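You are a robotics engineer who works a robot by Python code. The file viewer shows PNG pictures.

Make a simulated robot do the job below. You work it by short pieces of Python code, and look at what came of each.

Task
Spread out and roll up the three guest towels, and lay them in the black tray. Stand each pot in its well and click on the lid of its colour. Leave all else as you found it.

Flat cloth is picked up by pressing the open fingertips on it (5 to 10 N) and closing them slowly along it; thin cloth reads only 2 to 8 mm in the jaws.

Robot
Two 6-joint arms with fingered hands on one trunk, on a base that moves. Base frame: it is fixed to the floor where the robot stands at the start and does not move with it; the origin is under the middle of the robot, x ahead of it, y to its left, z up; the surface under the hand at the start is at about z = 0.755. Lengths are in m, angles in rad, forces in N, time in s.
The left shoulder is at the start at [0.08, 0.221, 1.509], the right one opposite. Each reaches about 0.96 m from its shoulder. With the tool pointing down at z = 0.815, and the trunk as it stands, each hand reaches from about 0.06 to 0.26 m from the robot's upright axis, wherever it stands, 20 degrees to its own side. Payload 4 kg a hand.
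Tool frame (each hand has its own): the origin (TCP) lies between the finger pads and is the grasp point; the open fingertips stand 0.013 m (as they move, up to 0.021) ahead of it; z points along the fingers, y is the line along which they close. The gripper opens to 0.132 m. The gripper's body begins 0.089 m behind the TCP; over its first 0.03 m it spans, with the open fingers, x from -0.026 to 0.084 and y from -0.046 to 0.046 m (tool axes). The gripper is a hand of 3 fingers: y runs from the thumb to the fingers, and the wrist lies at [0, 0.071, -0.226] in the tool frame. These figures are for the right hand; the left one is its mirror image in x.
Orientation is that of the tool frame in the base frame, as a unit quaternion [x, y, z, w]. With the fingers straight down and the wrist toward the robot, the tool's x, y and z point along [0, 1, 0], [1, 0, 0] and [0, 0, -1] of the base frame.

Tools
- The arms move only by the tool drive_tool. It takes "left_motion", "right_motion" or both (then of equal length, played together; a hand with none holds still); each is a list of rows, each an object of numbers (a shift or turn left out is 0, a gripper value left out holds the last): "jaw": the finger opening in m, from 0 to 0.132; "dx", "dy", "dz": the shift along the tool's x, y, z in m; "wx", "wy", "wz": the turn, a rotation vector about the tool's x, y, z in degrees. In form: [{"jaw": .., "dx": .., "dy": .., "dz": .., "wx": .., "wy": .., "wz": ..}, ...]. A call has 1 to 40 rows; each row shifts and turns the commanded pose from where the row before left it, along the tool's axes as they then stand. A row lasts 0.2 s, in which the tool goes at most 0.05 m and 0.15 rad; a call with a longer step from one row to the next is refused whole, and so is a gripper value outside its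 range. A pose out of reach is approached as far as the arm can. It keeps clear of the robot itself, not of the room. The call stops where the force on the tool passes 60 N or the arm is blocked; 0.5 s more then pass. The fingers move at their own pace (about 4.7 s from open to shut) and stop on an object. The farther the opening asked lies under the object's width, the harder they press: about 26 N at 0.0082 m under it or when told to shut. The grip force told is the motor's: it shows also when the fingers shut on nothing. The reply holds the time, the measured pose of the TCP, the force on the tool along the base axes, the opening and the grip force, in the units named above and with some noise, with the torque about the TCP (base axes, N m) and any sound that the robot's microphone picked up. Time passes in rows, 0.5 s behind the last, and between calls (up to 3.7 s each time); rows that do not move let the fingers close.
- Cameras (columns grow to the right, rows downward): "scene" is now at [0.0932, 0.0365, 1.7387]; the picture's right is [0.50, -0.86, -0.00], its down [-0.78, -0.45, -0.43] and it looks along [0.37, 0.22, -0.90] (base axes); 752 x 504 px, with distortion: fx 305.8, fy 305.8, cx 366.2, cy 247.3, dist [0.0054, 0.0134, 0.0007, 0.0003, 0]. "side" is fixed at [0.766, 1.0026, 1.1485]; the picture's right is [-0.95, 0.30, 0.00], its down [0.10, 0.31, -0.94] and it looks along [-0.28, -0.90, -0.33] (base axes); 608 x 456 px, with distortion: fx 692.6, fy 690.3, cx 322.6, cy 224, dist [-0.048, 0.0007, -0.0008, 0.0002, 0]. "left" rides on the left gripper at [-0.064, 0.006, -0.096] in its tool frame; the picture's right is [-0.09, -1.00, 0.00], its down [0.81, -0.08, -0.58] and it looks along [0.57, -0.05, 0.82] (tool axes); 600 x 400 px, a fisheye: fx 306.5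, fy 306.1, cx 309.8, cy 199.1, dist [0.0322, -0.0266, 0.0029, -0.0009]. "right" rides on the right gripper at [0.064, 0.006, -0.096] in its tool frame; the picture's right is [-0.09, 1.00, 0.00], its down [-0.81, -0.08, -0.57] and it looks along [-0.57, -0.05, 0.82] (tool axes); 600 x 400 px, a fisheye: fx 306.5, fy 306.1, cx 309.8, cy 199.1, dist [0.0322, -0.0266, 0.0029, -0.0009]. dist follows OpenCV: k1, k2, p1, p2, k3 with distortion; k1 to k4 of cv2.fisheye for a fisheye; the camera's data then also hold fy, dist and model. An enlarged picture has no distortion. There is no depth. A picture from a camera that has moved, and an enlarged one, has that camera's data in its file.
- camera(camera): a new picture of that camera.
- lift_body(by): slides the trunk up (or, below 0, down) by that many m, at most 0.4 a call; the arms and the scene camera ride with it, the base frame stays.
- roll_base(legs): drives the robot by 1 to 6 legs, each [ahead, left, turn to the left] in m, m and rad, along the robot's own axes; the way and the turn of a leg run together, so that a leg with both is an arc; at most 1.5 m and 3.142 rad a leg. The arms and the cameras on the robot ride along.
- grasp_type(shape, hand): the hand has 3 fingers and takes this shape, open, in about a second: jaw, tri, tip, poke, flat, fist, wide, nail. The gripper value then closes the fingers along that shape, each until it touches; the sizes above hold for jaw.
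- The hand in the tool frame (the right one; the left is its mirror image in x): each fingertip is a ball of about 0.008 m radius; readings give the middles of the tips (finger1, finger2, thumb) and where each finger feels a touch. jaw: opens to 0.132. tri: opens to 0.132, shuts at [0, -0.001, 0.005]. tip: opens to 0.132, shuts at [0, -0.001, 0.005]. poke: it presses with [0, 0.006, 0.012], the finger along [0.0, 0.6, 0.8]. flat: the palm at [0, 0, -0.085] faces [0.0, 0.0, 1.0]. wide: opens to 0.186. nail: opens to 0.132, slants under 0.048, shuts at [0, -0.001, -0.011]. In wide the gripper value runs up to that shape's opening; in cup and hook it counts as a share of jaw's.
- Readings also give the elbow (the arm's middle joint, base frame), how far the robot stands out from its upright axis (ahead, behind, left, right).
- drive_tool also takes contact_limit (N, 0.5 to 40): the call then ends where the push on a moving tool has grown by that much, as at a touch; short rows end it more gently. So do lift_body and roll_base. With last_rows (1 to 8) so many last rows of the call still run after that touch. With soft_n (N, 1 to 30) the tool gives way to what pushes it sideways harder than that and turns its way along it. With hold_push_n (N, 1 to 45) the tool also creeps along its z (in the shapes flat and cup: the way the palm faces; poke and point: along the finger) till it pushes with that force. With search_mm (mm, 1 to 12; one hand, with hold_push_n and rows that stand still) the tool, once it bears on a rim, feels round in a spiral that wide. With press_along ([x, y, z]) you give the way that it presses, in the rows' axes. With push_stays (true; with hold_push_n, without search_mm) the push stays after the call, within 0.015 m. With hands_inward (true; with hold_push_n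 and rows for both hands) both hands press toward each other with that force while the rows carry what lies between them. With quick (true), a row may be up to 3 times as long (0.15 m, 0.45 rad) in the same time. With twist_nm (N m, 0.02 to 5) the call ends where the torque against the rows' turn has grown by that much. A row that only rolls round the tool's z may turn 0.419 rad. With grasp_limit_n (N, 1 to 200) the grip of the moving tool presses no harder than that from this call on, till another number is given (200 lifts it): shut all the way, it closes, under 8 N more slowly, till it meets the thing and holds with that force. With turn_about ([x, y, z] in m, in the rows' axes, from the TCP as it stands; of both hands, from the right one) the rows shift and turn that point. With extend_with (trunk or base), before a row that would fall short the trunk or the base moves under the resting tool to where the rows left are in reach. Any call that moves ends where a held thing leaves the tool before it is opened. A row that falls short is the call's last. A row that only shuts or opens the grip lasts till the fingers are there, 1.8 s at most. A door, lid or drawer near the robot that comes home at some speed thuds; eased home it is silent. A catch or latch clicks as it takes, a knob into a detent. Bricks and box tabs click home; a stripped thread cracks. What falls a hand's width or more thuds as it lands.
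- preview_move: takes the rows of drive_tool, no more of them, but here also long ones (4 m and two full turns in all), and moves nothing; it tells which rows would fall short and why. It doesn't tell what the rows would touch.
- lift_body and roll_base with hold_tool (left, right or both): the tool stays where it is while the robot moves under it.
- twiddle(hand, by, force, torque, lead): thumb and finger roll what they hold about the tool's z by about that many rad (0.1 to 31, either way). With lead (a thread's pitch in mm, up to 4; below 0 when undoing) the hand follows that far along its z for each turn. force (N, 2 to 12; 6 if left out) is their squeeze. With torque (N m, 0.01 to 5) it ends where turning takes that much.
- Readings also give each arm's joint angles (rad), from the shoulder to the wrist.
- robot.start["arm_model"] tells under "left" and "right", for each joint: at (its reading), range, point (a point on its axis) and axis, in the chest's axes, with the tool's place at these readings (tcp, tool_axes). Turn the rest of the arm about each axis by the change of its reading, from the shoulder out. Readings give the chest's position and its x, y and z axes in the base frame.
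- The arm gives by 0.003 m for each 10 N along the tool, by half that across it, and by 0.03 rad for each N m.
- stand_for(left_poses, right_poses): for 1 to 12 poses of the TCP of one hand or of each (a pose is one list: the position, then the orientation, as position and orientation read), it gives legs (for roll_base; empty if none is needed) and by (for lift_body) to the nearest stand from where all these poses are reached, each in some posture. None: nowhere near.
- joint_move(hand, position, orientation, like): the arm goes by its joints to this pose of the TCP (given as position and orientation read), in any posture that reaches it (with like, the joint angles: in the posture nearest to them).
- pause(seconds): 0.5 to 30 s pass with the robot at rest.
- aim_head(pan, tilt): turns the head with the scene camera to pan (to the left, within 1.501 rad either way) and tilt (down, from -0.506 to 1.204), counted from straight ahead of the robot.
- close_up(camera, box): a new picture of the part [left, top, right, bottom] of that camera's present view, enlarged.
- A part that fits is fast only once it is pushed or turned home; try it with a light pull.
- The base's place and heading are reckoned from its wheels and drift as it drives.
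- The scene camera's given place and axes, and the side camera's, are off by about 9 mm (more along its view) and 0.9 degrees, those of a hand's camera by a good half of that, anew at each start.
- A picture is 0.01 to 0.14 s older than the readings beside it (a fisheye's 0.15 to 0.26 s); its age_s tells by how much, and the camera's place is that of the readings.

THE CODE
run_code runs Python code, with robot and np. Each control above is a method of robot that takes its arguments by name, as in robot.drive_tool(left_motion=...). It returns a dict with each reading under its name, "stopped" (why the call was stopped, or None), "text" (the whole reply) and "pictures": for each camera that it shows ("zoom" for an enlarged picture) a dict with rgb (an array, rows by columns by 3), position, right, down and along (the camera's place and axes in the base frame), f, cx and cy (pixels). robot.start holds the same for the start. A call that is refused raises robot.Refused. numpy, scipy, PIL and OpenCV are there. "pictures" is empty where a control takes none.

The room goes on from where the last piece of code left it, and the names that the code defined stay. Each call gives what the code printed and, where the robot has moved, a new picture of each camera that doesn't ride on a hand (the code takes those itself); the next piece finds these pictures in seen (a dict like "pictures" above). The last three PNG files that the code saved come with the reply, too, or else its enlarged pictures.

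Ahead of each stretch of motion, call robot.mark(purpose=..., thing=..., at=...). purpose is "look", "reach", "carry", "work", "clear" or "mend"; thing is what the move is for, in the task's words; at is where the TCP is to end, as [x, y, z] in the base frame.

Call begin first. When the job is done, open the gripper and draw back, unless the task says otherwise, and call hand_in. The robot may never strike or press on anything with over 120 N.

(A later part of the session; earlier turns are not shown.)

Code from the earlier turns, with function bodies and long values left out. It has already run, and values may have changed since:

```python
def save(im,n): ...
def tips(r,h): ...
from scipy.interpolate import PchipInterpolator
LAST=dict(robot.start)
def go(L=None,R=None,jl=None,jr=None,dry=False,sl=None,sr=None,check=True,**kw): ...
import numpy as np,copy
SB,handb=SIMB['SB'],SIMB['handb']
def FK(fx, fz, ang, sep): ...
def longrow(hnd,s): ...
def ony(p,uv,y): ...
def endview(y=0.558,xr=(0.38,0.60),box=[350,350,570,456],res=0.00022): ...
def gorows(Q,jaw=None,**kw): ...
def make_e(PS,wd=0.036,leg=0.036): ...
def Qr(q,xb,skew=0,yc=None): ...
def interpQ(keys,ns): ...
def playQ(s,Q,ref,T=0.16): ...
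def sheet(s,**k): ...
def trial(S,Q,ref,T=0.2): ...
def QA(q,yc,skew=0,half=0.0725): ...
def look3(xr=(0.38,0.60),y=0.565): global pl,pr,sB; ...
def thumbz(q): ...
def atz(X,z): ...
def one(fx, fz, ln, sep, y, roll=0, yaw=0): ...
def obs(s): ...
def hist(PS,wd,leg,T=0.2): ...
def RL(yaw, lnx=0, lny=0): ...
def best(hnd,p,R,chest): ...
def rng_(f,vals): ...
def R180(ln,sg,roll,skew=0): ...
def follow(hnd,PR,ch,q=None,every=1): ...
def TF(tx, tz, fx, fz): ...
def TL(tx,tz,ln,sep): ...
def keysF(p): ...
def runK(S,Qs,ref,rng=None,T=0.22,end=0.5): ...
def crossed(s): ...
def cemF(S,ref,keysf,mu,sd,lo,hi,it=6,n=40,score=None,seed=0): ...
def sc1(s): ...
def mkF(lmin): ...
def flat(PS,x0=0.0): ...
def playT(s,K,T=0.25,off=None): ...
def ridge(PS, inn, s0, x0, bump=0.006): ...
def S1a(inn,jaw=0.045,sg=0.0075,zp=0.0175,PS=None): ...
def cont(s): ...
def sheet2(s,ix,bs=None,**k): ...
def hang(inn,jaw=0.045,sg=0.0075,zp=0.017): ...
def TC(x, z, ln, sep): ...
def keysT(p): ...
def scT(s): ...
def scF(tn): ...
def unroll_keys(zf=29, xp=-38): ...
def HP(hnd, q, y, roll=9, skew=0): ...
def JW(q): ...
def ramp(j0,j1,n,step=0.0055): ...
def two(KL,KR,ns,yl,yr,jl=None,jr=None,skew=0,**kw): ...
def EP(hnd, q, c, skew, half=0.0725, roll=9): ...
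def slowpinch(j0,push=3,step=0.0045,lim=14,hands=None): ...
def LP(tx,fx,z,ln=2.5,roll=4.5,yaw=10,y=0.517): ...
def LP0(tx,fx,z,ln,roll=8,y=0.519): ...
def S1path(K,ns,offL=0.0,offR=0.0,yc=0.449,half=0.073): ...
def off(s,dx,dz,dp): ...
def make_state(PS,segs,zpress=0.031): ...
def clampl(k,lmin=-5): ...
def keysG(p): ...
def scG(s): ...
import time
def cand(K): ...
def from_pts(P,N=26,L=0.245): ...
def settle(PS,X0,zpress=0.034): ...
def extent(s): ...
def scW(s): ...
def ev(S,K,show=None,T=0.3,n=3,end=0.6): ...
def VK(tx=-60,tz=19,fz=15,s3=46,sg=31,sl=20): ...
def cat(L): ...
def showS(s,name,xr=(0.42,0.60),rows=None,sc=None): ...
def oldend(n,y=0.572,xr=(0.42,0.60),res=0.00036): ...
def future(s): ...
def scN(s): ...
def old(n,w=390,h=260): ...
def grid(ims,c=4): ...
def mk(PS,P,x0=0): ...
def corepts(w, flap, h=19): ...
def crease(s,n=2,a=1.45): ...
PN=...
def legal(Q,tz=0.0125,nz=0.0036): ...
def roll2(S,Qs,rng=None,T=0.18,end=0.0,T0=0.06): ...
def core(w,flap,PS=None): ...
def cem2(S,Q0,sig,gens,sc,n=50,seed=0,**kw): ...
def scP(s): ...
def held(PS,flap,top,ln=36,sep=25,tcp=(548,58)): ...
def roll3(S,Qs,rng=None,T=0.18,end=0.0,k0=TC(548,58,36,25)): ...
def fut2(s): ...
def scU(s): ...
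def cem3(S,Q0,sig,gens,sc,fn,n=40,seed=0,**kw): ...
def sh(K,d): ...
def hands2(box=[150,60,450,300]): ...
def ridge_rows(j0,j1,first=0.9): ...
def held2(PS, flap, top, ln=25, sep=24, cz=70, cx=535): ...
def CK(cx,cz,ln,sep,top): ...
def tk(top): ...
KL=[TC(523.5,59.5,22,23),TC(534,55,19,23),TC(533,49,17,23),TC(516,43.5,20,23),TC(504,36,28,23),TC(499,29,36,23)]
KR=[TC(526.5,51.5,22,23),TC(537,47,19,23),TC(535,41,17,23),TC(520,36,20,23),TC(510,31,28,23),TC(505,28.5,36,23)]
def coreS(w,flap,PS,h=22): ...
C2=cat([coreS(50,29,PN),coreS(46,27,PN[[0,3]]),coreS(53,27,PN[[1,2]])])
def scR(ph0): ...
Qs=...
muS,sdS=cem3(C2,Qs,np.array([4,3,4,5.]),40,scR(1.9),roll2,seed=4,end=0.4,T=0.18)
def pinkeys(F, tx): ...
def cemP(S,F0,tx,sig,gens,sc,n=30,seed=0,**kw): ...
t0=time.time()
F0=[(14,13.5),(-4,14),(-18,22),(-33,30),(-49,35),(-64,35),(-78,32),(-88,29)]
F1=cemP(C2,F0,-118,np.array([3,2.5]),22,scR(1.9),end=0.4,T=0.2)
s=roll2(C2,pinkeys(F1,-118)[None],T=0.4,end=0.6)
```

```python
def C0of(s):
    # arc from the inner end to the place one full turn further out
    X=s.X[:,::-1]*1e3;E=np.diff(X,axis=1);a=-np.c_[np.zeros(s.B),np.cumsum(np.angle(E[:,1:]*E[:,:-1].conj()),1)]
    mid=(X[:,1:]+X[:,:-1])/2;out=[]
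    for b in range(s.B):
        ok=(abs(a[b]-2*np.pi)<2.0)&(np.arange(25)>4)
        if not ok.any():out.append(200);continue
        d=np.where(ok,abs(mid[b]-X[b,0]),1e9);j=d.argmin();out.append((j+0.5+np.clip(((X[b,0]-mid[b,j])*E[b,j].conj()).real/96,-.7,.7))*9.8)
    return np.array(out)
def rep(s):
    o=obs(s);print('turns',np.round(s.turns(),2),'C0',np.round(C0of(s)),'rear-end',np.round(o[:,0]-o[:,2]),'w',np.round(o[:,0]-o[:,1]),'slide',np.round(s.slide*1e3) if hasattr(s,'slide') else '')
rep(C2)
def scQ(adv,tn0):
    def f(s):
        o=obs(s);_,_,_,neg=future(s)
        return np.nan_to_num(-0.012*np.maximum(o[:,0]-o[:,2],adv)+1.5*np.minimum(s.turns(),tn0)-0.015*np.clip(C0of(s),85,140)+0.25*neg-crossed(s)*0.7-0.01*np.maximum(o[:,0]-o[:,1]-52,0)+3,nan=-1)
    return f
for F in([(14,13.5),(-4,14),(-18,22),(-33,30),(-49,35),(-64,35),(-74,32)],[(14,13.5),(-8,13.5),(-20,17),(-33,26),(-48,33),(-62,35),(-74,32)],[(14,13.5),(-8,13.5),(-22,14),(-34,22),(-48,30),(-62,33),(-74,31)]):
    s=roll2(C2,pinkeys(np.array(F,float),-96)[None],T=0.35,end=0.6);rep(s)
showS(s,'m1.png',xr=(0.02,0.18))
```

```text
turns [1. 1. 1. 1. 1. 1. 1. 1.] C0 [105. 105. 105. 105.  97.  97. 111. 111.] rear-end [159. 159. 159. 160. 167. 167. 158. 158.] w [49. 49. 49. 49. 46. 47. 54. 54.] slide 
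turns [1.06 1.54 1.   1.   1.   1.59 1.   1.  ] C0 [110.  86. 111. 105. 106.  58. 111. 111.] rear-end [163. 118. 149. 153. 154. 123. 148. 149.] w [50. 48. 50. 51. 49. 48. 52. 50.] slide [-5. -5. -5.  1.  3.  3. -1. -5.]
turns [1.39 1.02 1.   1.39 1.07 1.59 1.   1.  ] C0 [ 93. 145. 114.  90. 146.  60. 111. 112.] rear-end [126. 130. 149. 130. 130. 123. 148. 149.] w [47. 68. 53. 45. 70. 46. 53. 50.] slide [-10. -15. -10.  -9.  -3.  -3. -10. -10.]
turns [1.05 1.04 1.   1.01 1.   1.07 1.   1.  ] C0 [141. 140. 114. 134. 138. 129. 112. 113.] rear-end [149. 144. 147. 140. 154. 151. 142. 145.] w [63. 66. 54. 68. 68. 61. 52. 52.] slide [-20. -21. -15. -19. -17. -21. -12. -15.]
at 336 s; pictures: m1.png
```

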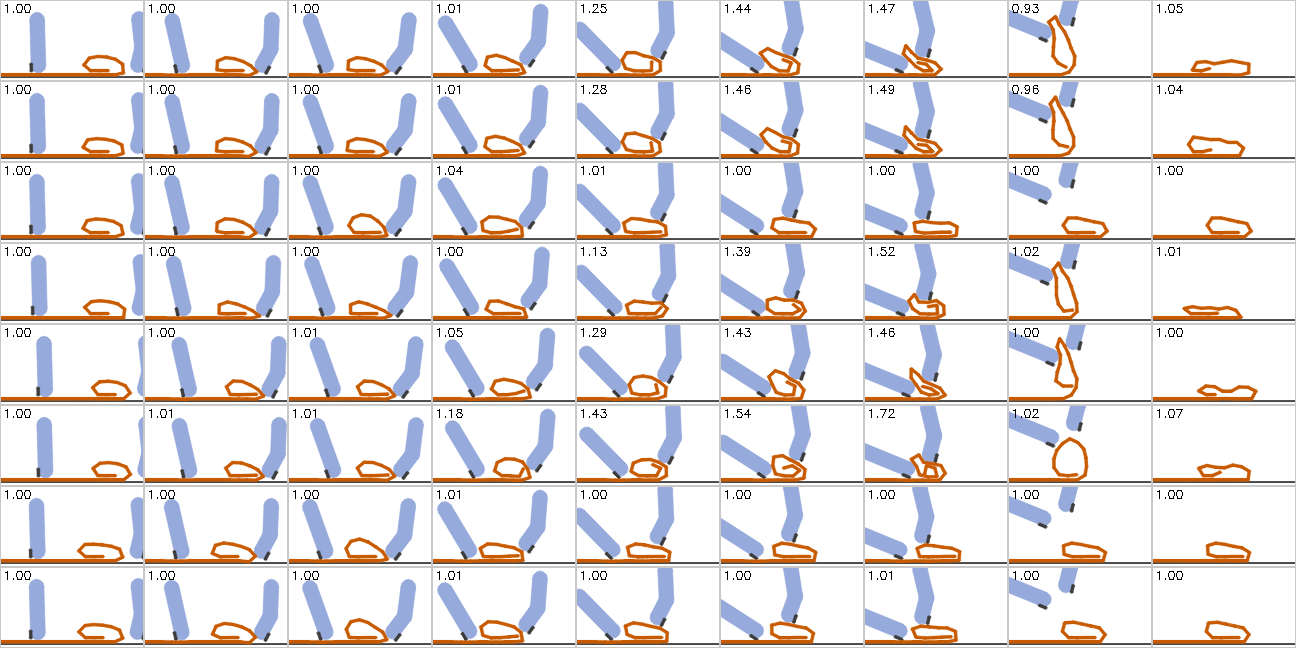

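```python
def legal(Q,tz=0.011,nz=0.0024):
    Q=Q.copy();Q[...,2]=np.clip(Q[...,2],0,54);Q[...,3]=np.clip(Q[...,3],20,145);Q[...,1]=np.maximum(Q[...,1],13)
    for it in range(4):
        k=FK(*np.moveaxis(Q,-1,0));a,b=handb(k.reshape(-1,4))
        low=np.minimum(np.minimum(a[:,2].imag-0.017,b[:,2].imag-tz),np.minimum(a[:,4].imag,b[:,4].imag)-nz-0.0015).reshape(Q.shape[:-1])*1e3
        Q[...,2]-=np.degrees(np.maximum(-low,0)/Q[...,3])
    Q[...,1]+=np.maximum(-Q[...,2],0)/57*Q[...,3];Q[...,2]=np.maximum(Q[...,2],0)
    return Q
def pinkeys(F,tx):
    fx,fz=F[...,0],np.maximum(F[...,1],13.0);tz=np.full_like(fx,10.5)
    return legal(np.stack(TF(tx+0*fx,tz,fx,fz),-1))
t0=time.time()
F0=[(14,13),(-6,13),(-19,18),(-33,27),(-48,33),(-62,34),(-76,31),(-86,28)]
F1=cemP(C2,F0,-118,np.array([2.5,2.0]),25,scQ(100,1.5),end=0.4,T=0.2);print(time.time()-t0);print(np.round(F1).tolist())
s=roll2(C2,pinkeys(F1,-118)[None],T=0.4,end=0.6);rep(s);showS(s,'m1.png',xr=(0.02,0.18))
```

```text
[[1.23 1.31 1.22 1.46 1.68 1.42 1.57 1.71 1.34 1.72 1.52 1.47 1.34]
 [1.48 1.6  1.57 1.55 1.77 1.67 1.74 1.83 1.73 1.81 1.69 1.79 1.73]]
162.79732942581177
[[15.0, 8.0], [-5.0, 3.0], [-5.0, 9.0], [-23.0, 27.0], [-39.0, 31.0], [-58.0, 32.0], [-75.0, 29.0], [-78.0, 24.0]]
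turns [1.52 1.56 1.54 1.   1.56 1.57 1.53 1.55] C0 [ 72.  95.  93. 105.  60.  61.  97.  96.] rear-end [119. 110. 109. 159. 120. 125. 110. 109.] w [50. 51. 51. 47. 48. 45. 56. 56.] slide [-5.  3.  1. -4. -3. -2. -2.  2.]
at 336 s; pictures: m1.png
```

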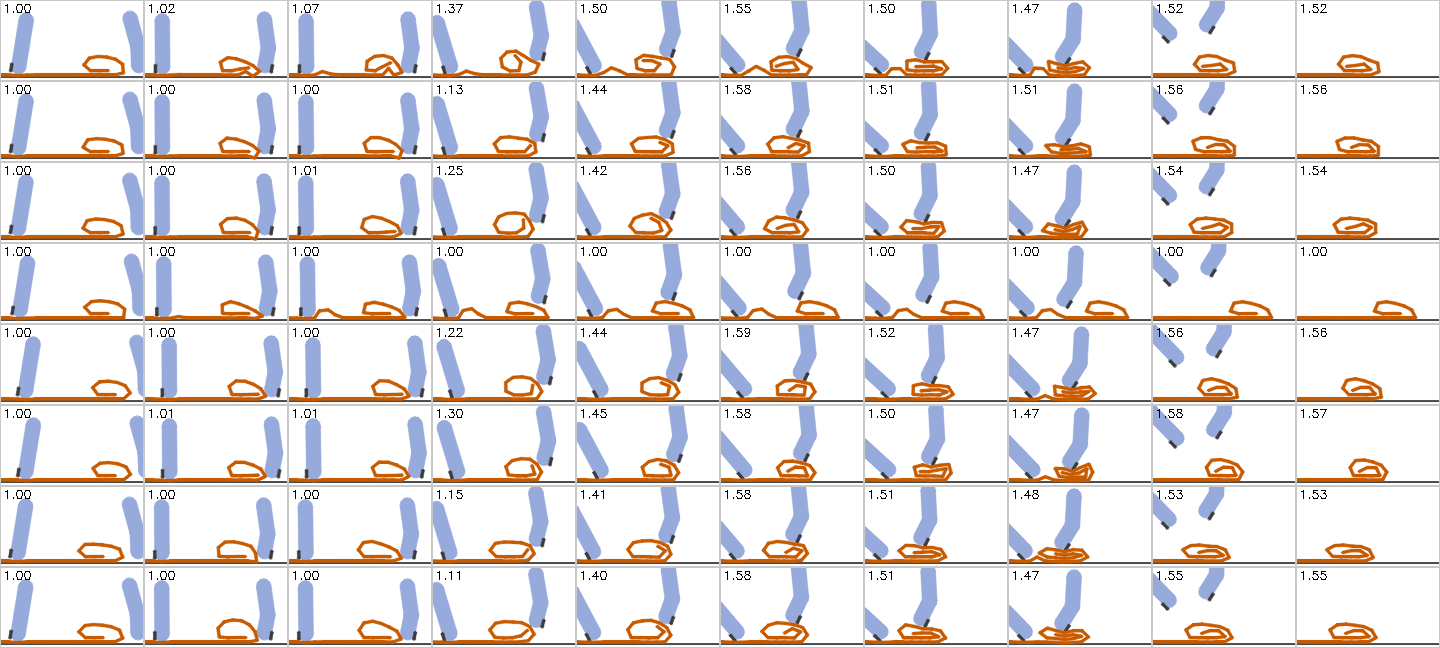

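```python
robot.mark(purpose='work',thing='beige guest towel',at=[0.496,0.451,0.772])
KL=[TC(499,29,36,23),TF(481,19,511,31),TF(464,19,524,44),TF(446,20,549,42),TF(433,16,561,26),TF(432,11.2,561,13)]
KR=[TC(505,28.5,36,23),TF(485,18.5,516,30),TF(466,19,526,44),TF(446,20,549,42),TF(433,16,561,26),TF(432,11.0,561,13)]
two(KL,KR,[2,6,7,5,2],0.5235,0.3785,grasp_limit_n=8)
look3((0.42,0.60),0.571)
print({k:v for k,v in LAST.items() if 'touch' in k});print(tips(LAST,'left'),tips(LAST,'right'))
```

```text
t 341.3 stopped None
  left [0.4964 0.5242 0.7721] [ 0.1 -1.  -8.9] jaw 0.1113 grip 0.2 F [0.7, -0.1, 0.3]
  right [0.497  0.3784 0.7718] [ 0.  -1.   9.1] jaw 0.1138 grip 0.1 F [0.8, 0.0, 2.8]
{'left_touch': [None, None, [0.0057, -0.0171, 0.0125]], 'right_touch': [None, None, [-0.0052, -0.0186, 0.0152]]}
[[0.5605 0.5123 0.7704]
 [0.5604 0.5356 0.7668]
 [0.4313 0.5233 0.7671]] [[0.5595 0.3916 0.7689]
 [0.5607 0.3677 0.7651]
 [0.4322 0.379  0.7663]]
at 341 s; pictures: scene, side, e1.png, h1.png, o1.png
```

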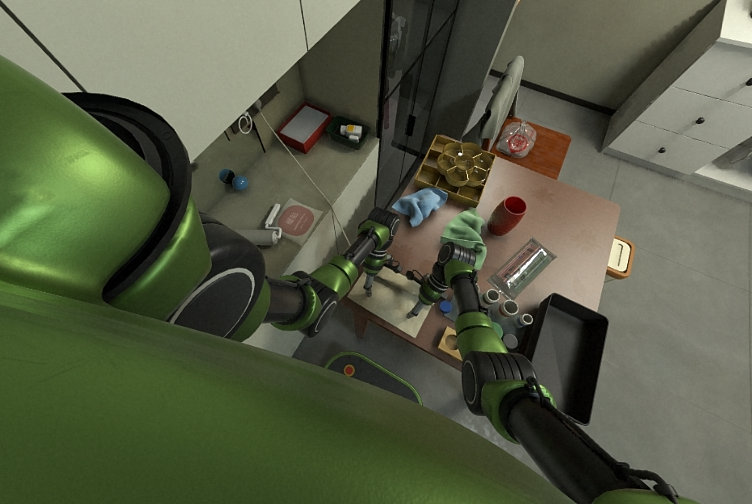

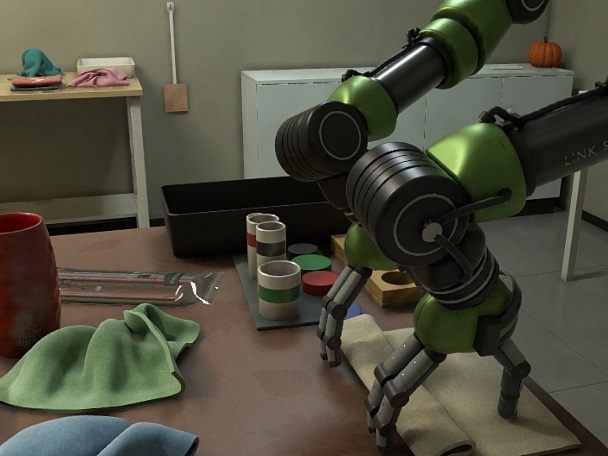

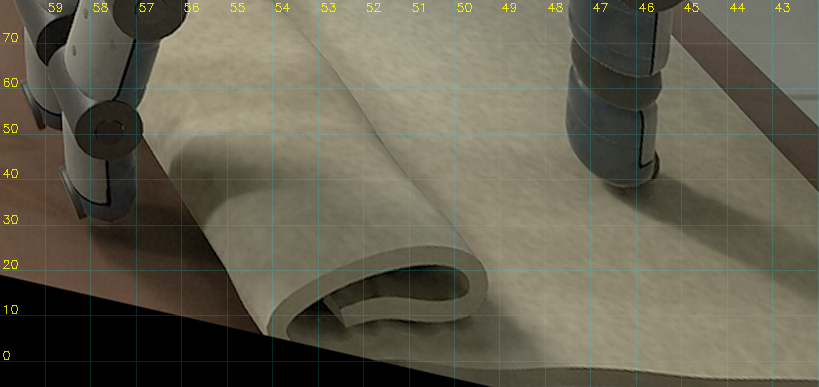

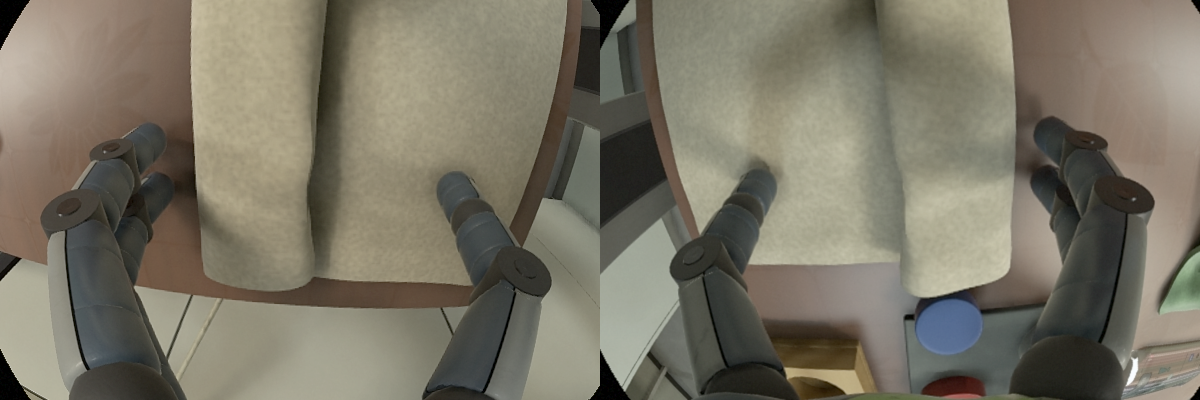

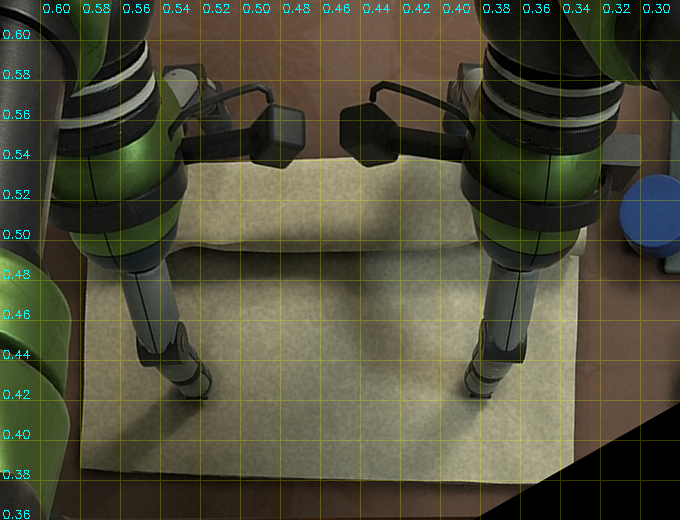

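```python
def upd(r):
    for k in [k for k in LAST if 'touch' in k]:del LAST[k]
    for k,v in r.items():
        if k!='pictures':LAST[k]=v
    return r
def fpath(F,n):
    F=np.array(F,float);cs=PchipInterpolator(-F[:,0],F[:,1]);x=np.linspace(F[0,0],F[-1,0],n+1)[1:];return np.c_[x,cs(-x)]
def pinq(P,tx,dz=0.0):
    out=[]
    for fx,fz in P:
        tz=11.0
        for it in range(3):
            q=TF(tx,tz,fx,fz);op=(q[3]-16.5)/1e3;a=np.radians(np.interp(op,[0,0.05,0.132],[37,22,-17])+q[2])
            tz=max(11.0,2.4+1.5+8*np.sin(a)+5.5*np.cos(a))+dz
        out.append(TF(tx,tz,fx,fz))
    return out
def stroke(FL,FR,txL,txR,yl=0.5235,yr=0.3785,dzl=-0.5,dzr=0.0,step=4.7,**kw):
    n=int(np.ceil(max(FL[0][0]-FL[-1][0],FR[0][0]-FR[-1][0])/step));QL=pinq(fpath(FL,n),txL,dzl);QR=pinq(fpath(FR,n),txR,dzr)
    return go([HP('left',q,yl) for q in QL],[HP('right',q,yr) for q in QR],[JW(q) for q in QL],[JW(q) for q in QR],**kw)
FS=[(4,11.8),(-5,13.5),(-15,21),(-25,27.5),(-39,31),(-58,32),(-75,29),(-80,27)]
mv=lambda F,R:[(x+R,z) for x,z in F]
robot.mark(purpose='work',thing='beige guest towel',at=[0.468,0.451,0.782])
stroke([(561,13)]+mv(FS[:5],543),[(561,13)]+mv(FS[:5],546),432,432)
look3((0.42,0.60),0.571)
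print({k:v for k,v in LAST.items() if 'touch' in k});print(tips(LAST,'left'),tips(LAST,'right'))
```

```text
t 344.6 stopped None
  left [0.4666 0.5234 0.7808] [ -0.1 -14.5  -8.8] jaw 0.0505 grip 3.0 F [1.2, -0.4, 0.0]
  right [0.4684 0.3786 0.781 ] [  0.1 -13.8   8.7] jaw 0.0598 grip 0.1 F [0.5, -0.1, 1.7]
{}
[[0.4998 0.5113 0.7859]
 [0.4994 0.5346 0.7829]
 [0.4363 0.5234 0.7697]] [[0.5057 0.3911 0.7867]
 [0.5072 0.367  0.7839]
 [0.4307 0.3792 0.7675]]
at 345 s; pictures: scene, side, e1.png, h1.png, o1.png
```

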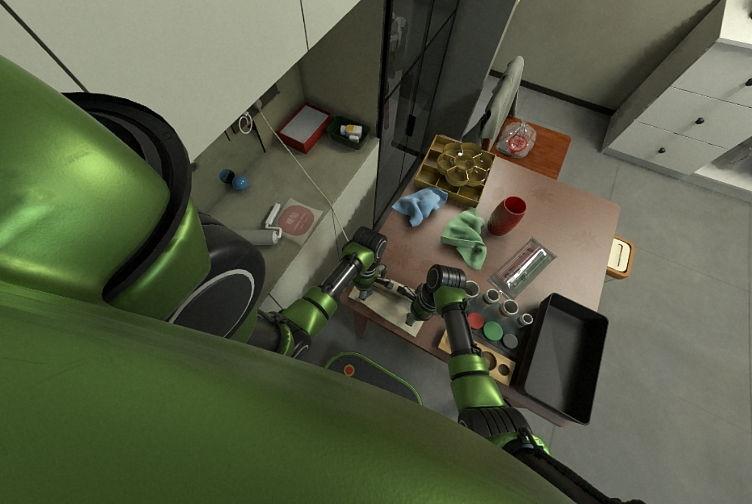

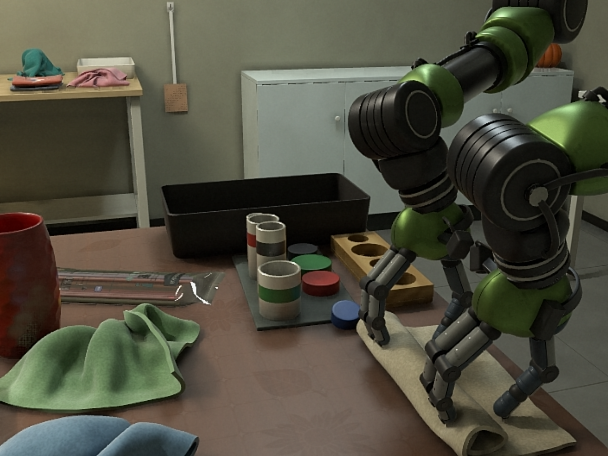

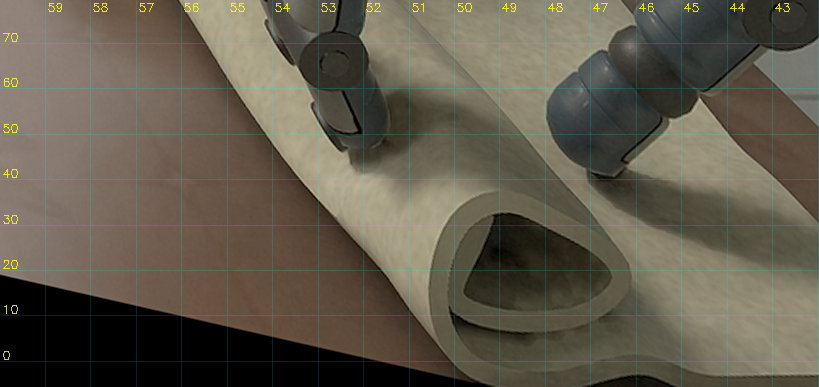

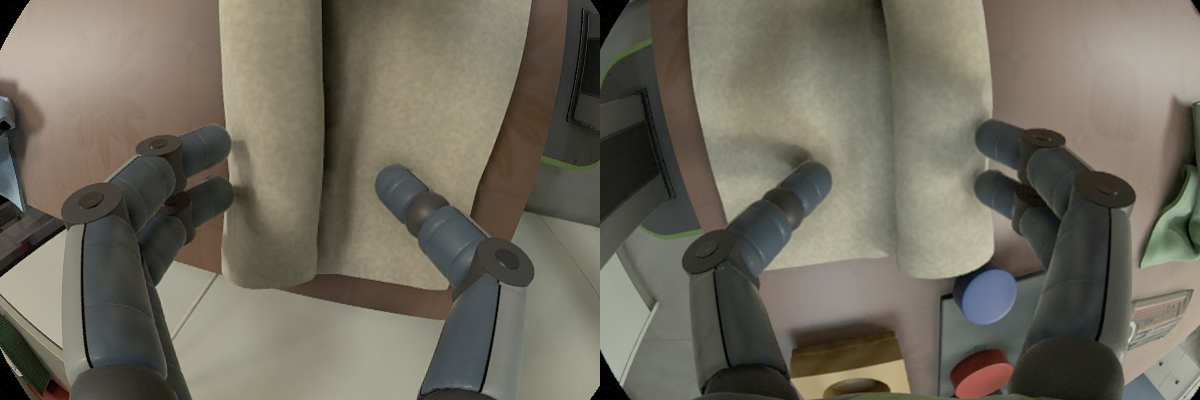

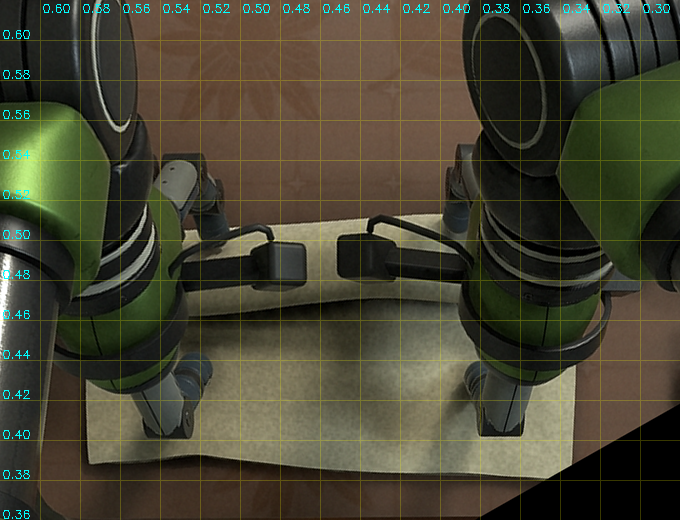

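```python
stroke([(504,31),(490,34),(474,33.5),(470,32.5)],[(507,31),(490,34),(474,33.5),(466,32.5)],429,431,dzl=0.3)
look3((0.40,0.58),0.571)
print({k:v for k,v in LAST.items() if 'touch' in k});print(tips(LAST,'left'),tips(LAST,'right'))
```

```text
t 347.1 stopped stopped in row 9 (left hand): the held thing left the tool; the commanded pose is now the measured one
  left [0.4481 0.5235 0.7826] [ -0.1 -24.5  -9. ] jaw 0.0267 grip 0.1 F [1.2, -0.8, 0.0]
  right [0.4459 0.3782 0.7825] [ -0.  -28.5   9. ] jaw 0.0217 grip 0.1 F [0.0, 0.1, 0.2]
{}
[[0.4657 0.5109 0.7886]
 [0.4685 0.535  0.7857]
 [0.4317 0.5233 0.772 ]] [[0.4597 0.3903 0.7898]
 [0.462  0.367  0.7854]
 [0.4348 0.3779 0.7755]]
at 347 s; pictures: scene, side, e1.png, h1.png, o1.png
```

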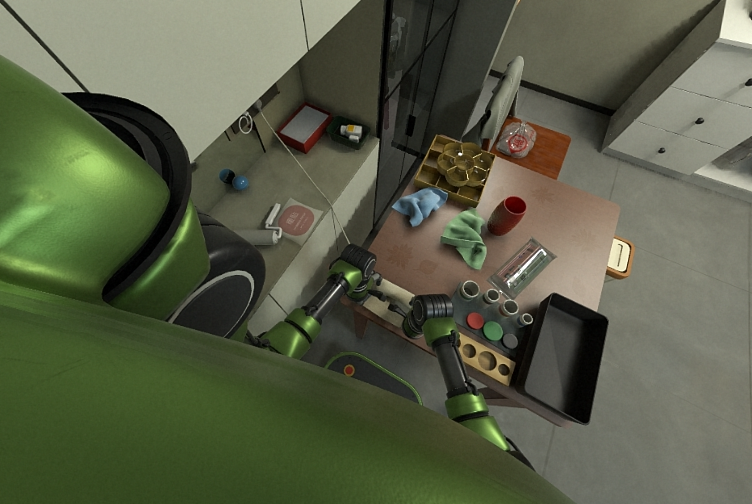

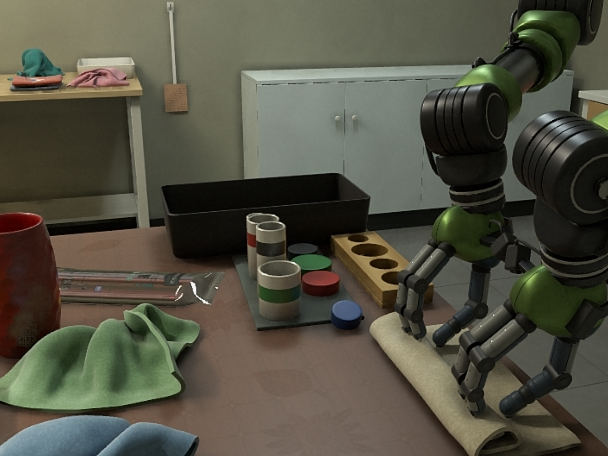

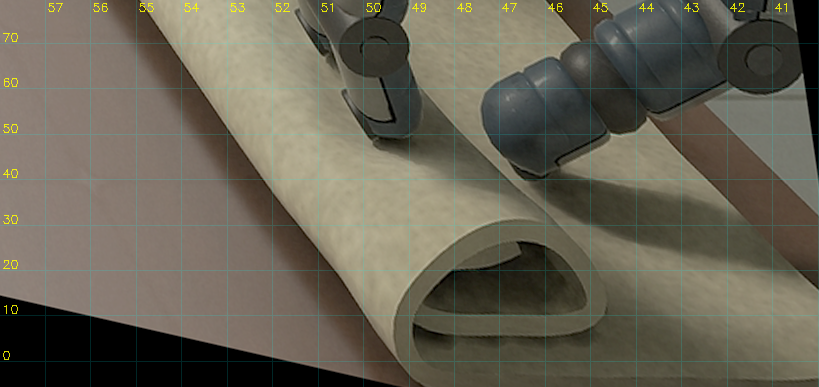

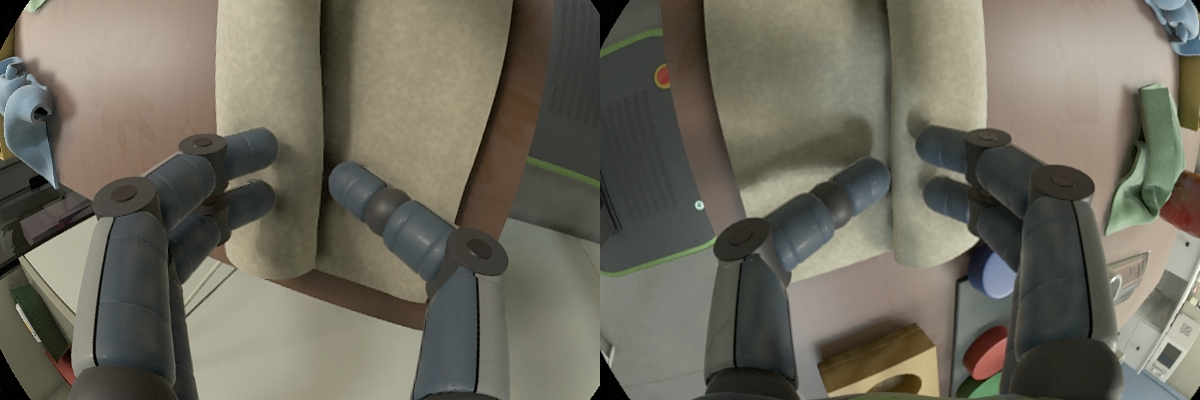

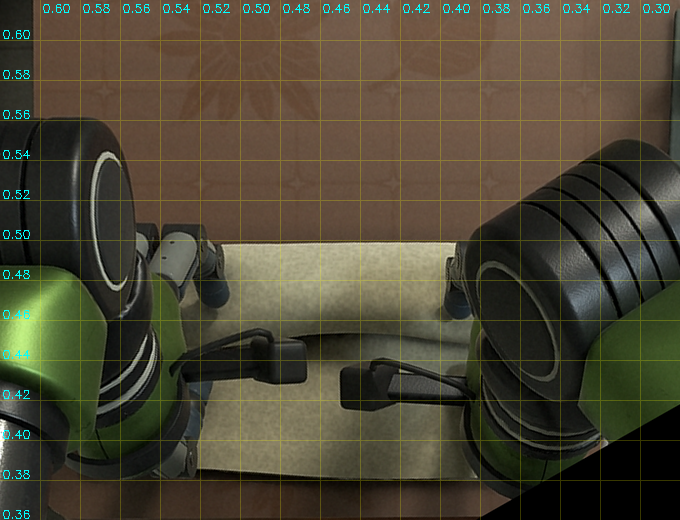

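```python
robot.mark(purpose='work',thing='beige guest towel',at=[0.495,0.451,0.772])
KL=[TF(432,16.5,467,31.5),TF(428,18,468,24),TF(436,19,510,24),TF(431,24,521,48),TF(433,22,550,42),TF(433,16,557,24)]
KR=[TF(435,20,461,32),TF(428,18,465,24),TF(434,19,507,24),TF(428,24,519,48),TF(430,22,549,42),TF(430,16,556,24)]
two(KL,KR,[2,7,3,5,2],0.5235,0.3785)
look3((0.42,0.60),0.571)
```

```text
t 352.1 stopped None
  left [0.4946 0.5239 0.7806] [ 0.  -3.7 -8.8] jaw 0.1091 grip 0.0 F [0.6, -0.9, -0.3]
  right [0.4923 0.3788 0.7802] [-0.1 -3.8  8.8] jaw 0.1122 grip 0.1 F [0.0, 0.4, 0.0]
at 352 s; pictures: scene, side, e1.png, h1.png, o1.png
```

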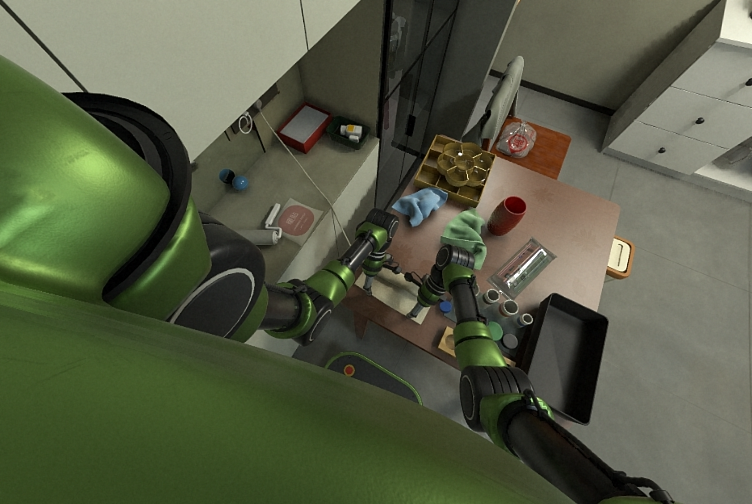

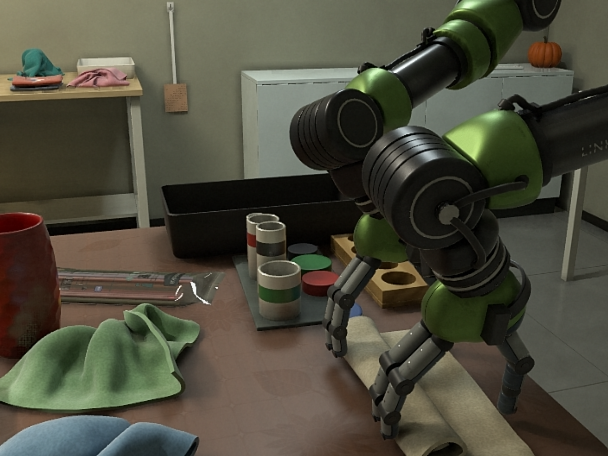

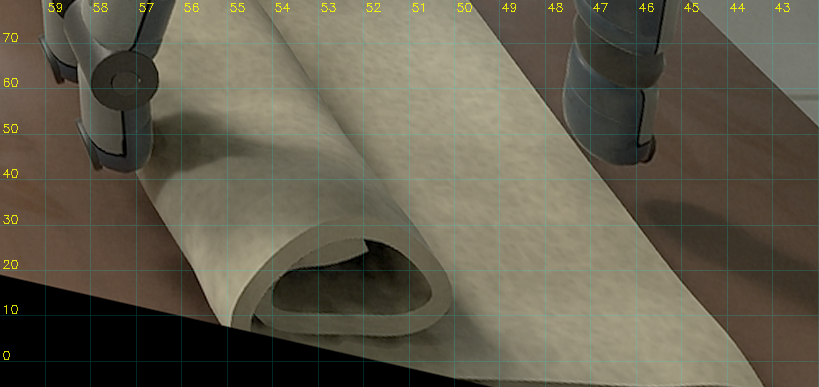

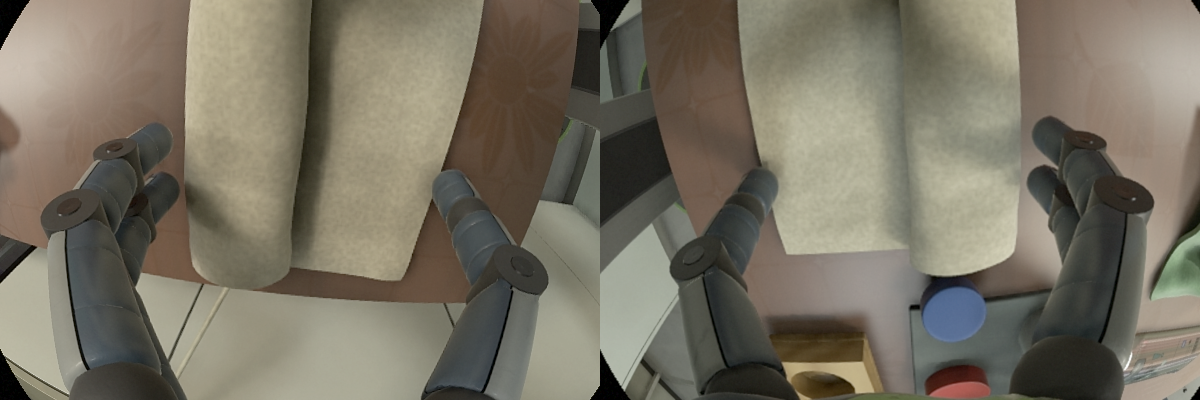

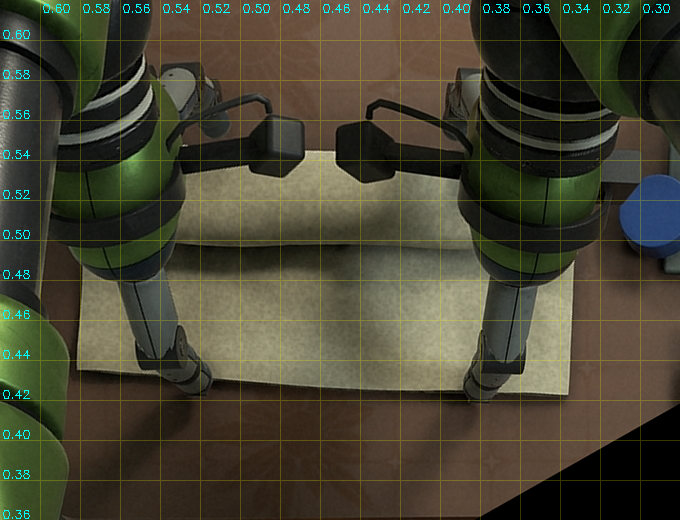

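```python
robot.mark(purpose='work',thing='beige guest towel',at=[0.478,0.451,0.785])
KL=[TF(433,16,557,24),TF(446,15,563,17),TF(446,10.8,563,12.5)];KR=[TF(430,16,556,24),TF(440,15,560,17),TF(440,11,560,12.5)]
two(KL,KR,[2,1],0.5235,0.3785)
FS2=[(4,12),(-5,14.5),(-15,23),(-25,31),(-39,36.5),(-48,38)]
stroke([(563,12.5)]+mv(FS2,548),[(560,12.5)]+mv(FS2,545),446,440,dzl=0.0,dzr=0.2)
look3((0.40,0.58),0.571)
print({k:v for k,v in LAST.items() if 'touch' in k});print(tips(LAST,'left'),tips(LAST,'right'))
```

```text
t 353.2 stopped None
  left [0.5046 0.5226 0.7717] [-0.  -0.9 -9.3] jaw 0.1004 grip 0.1 F [0.7, -0.3, 1.6]
  right [0.5002 0.3789 0.772 ] [-0.1 -0.6  9.1] jaw 0.102 grip 0.1 F [-0.5, 0.2, 1.6]
t 356.4 stopped stopped in row 14 (left hand): the held thing left the tool; the commanded pose is now the measured one
  left [0.4713 0.5238 0.7854] [ -0.  -23.9  -8.8] jaw 0.0409 grip 0.1 F [1.0, -0.6, -0.3]
  right [0.4669 0.3784 0.7849] [  0.  -22.6   9.1] jaw 0.0434 grip 0.0 F [0.0, 0.4, 0.8]
{}
[[0.4993 0.5109 0.7937]
 [0.4993 0.5351 0.7909]
 [0.4448 0.5233 0.7695]] [[0.4958 0.3906 0.7945]
 [0.4973 0.367  0.7904]
 [0.44   0.379  0.7697]]
at 356 s; pictures: scene, side, e1.png, h1.png, o1.png
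```

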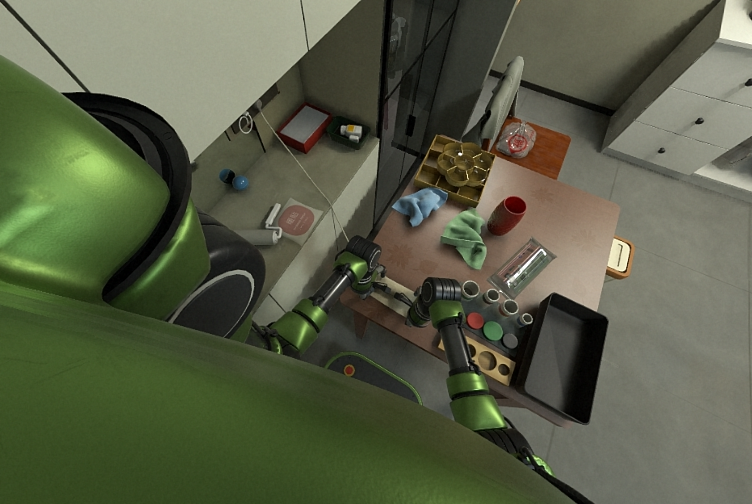

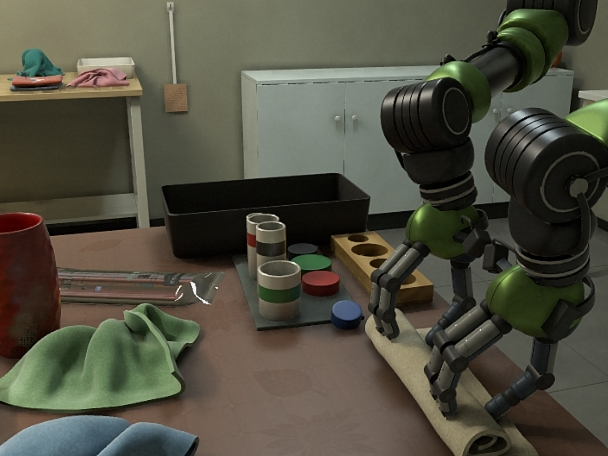

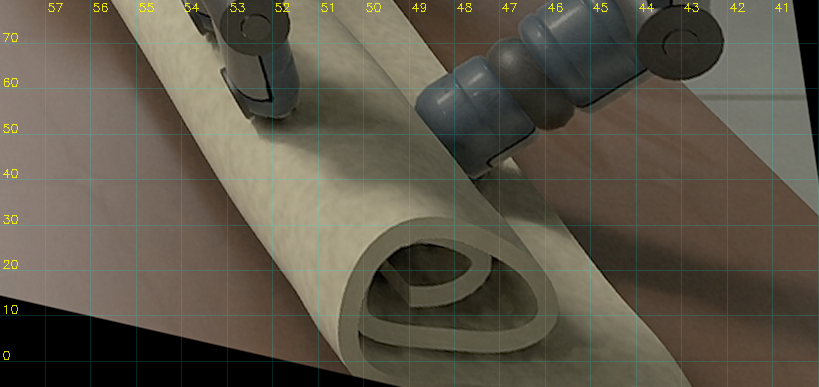

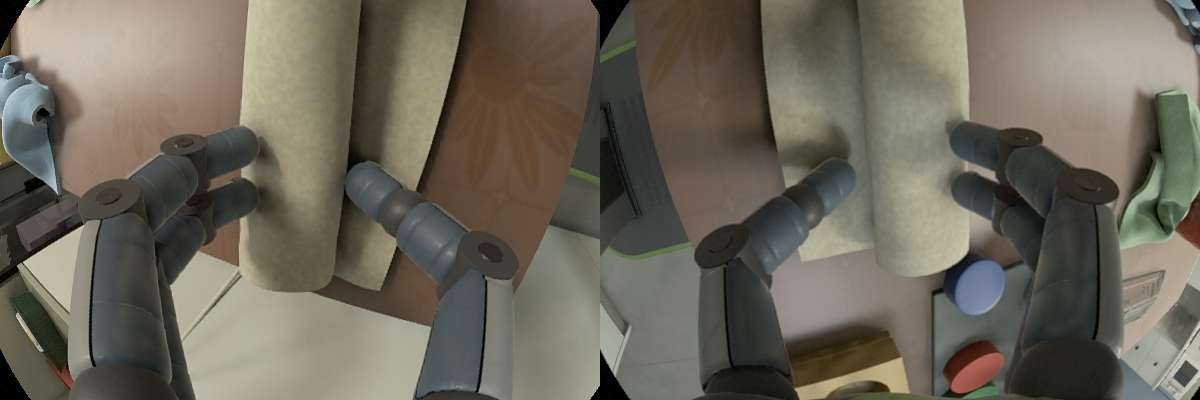

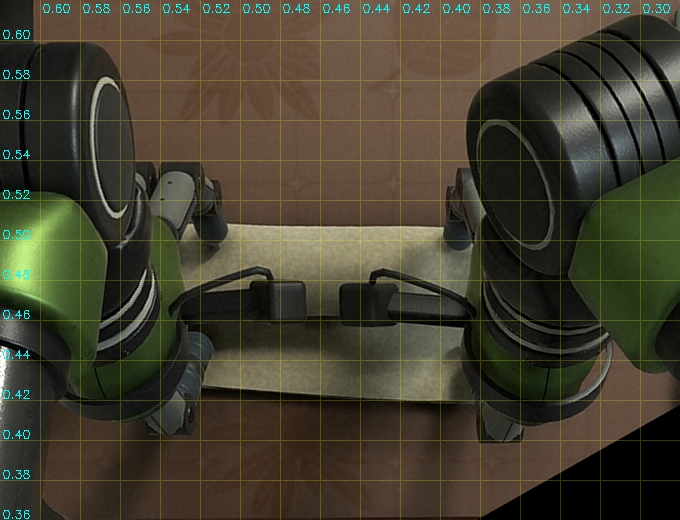

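```python
KL=[TF(445,14,499.5,37),TF(434,17.5,488,38.5),TF(412,17.5,466,38.5),TF(392,17.5,446,37)]
KR=[TF(440,14,496.5,37),TF(429,17.5,485,38.5),TF(405,17.5,461,38.5),TF(384,17.5,440,37)]
two(KL,KR,[2,4,4],0.5235,0.3785,jl=None,jr=None)
look3((0.39,0.57),0.575)
print({k:v for k,v in LAST.items() if 'touch' in k});print(tips(LAST,'left'),tips(LAST,'right'))
```

```text
t 358.9 stopped None
  left [0.4177 0.524  0.7866] [ -0.  -19.8  -8.8] jaw 0.0406 grip 0.0 F [1.0, -0.5, -0.2]
  right [0.411  0.3784 0.7868] [ -0.1 -19.3   9.1] jaw 0.0422 grip 0.0 F [-0.2, 0.0, 0.4]
{}
[[0.4463 0.5112 0.7929]
 [0.446  0.5354 0.7901]
 [0.3915 0.5239 0.7729]] [[0.4388 0.3907 0.7937]
 [0.4417 0.367  0.7906]
 [0.384  0.3787 0.7729]]
at 359 s; pictures: scene, side, e1.png, h1.png, o1.png
```

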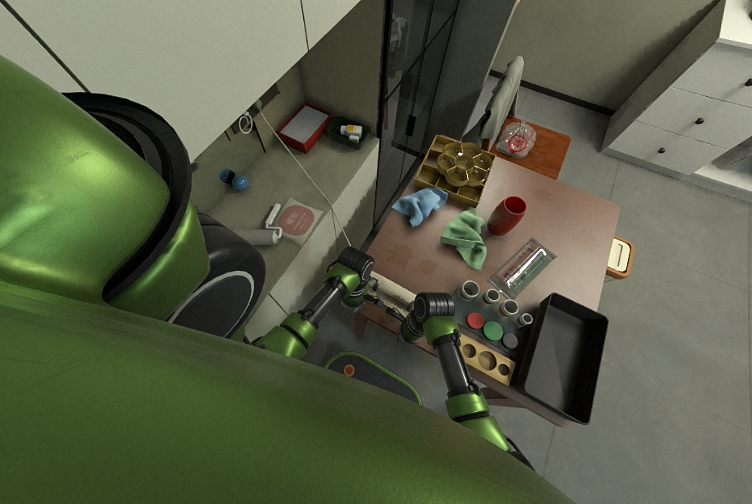

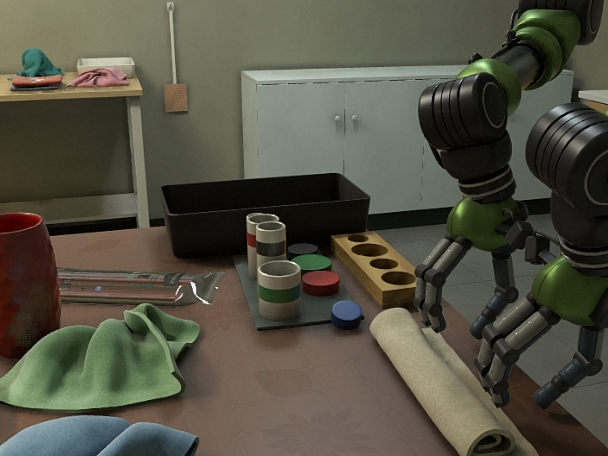

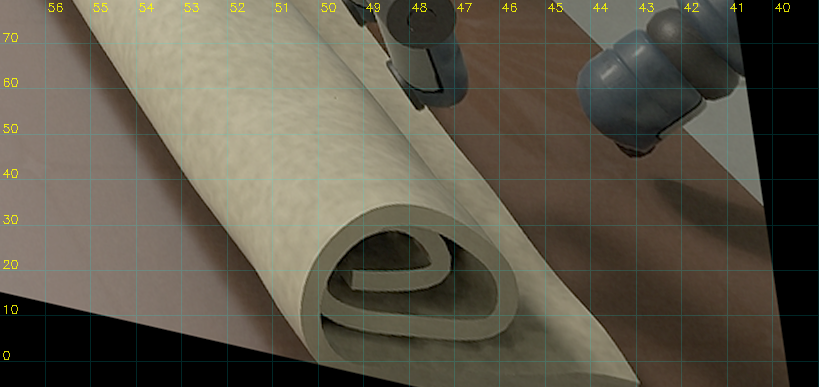

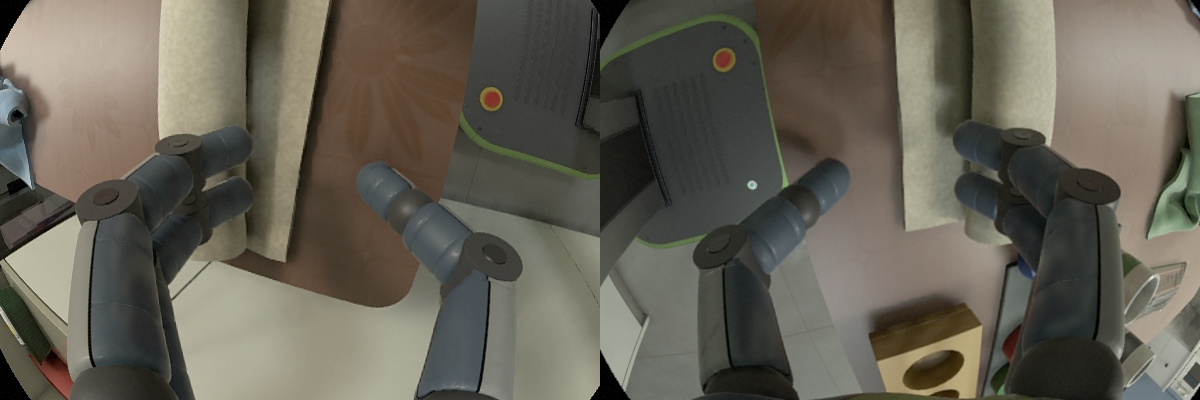

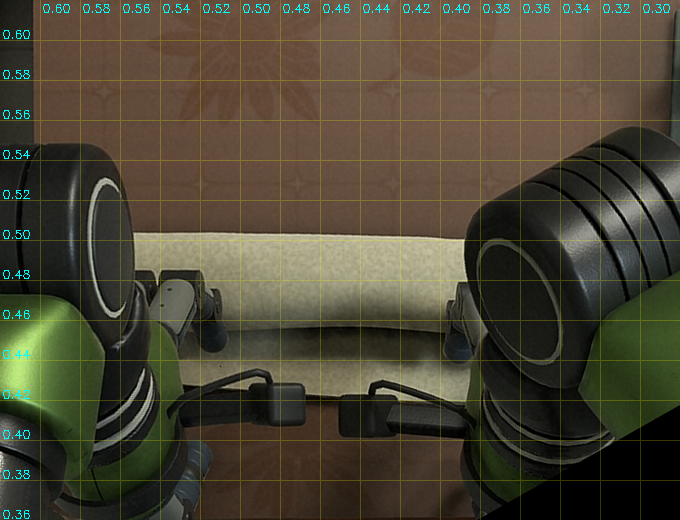

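```python
P3=[(433,2.4),(460,2.4),(490,2.4),(499,6),(502,14),(501,23),(494,33),(481,37),(466,31),(457,20),(460,10),(472,7.4),(488,8),(496,13),(496,22),(490,30),(481,32),(474,27),(475,20),(492,19)]
C3=mk(np.vstack([PN,PN]),[(x-433,z) for x,z in P3]);E=np.diff(C3.X,axis=1);th=np.angle(E[:,1:]*E[:,:-1].conj())
C3.t0[:4]=np.clip(th[:4]-0.45,0,1)*0.8;C3.t0[4:]=np.clip(th[4:]-0.3,0,1)*0.9;C3.run(0.8);C3.frames=[];rep(C3);print(np.round(extent(C3)))
def scE(s):
    o=obs(s);_,_,_,neg=future(s)
    return np.nan_to_num(-0.03*abs(o[:,0]-o[:,2]-42)+1.0*np.minimum(s.turns(),2.4)+0.25*neg-crossed(s)*0.7-0.02*np.maximum(o[:,0]-o[:,1]-50,0)-8*np.maximum(abs(s.slide)-0.02,0),nan=-1)
t0=time.time()
Qs=cand([TF(-66,11,15,13),TF(-66,11,-2,14),TF(-68,13,-14,23),TF(-80,15,-26,31),TF(-96,15,-42,35),TF(-110,15,-58,35),TF(-120,15,-68,34)])
muE,sdE=cem3(C3,Qs,np.array([3,2.5,3,5.]),25,scE,roll2,n=30,seed=4,end=0.5,T=0.2);print(time.time()-t0);print(np.round(legal(muE)).tolist())
s=roll2(C3,muE[None],T=0.4,end=0.8);rep(s);showS(s,'m1.png',xr=(-0.07,0.10),rows=[0,1,2,4,5,7])
```

```text
turns [2. 2. 2. 2. 2. 2. 2. 2.] C0 [70. 70. 70. 71. 70. 70. 67. 71.] rear-end [74. 74. 74. 75. 73. 73. 73. 74.] w [55. 55. 54. 56. 55. 55. 54. 55.] slide 
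[[55. 55. 54. 56. 55. 55. 54. 55.]
 [29. 29. 30. 27. 30. 30. 31. 28.]]
[[0.99 1.6  1.79 2.03 1.75 1.96 2.19 2.19 2.22 1.94 2.21 2.19 2.23]
 [1.55 1.6  2.2  2.2  2.17 2.21 2.23 2.19 2.22 2.2  2.25 2.23 2.25]]
195.330664396286
[[14.0, 17.0, 1.0, 94.0], [2.0, 16.0, 0.0, 86.0], [-8.0, 16.0, 3.0, 75.0], [-18.0, 24.0, 10.0, 64.0], [-38.0, 35.0, 25.0, 51.0], [-53.0, 39.0, 23.0, 58.0], [-63.0, 36.0, 8.0, 57.0]]
turns [2.53 2.53 2.49 2.53 2.54 2.53 2.54 2.53] C0 [54. 54. 56. 54. 54. 53. 54. 54.] rear-end [41. 43. 40. 42. 40. 44. 40. 42.] w [53. 53. 52. 53. 52. 52. 52. 53.] slide [-16. -18. -16. -13. -17. -22. -16. -18.]
at 359 s; pictures: m1.png
```

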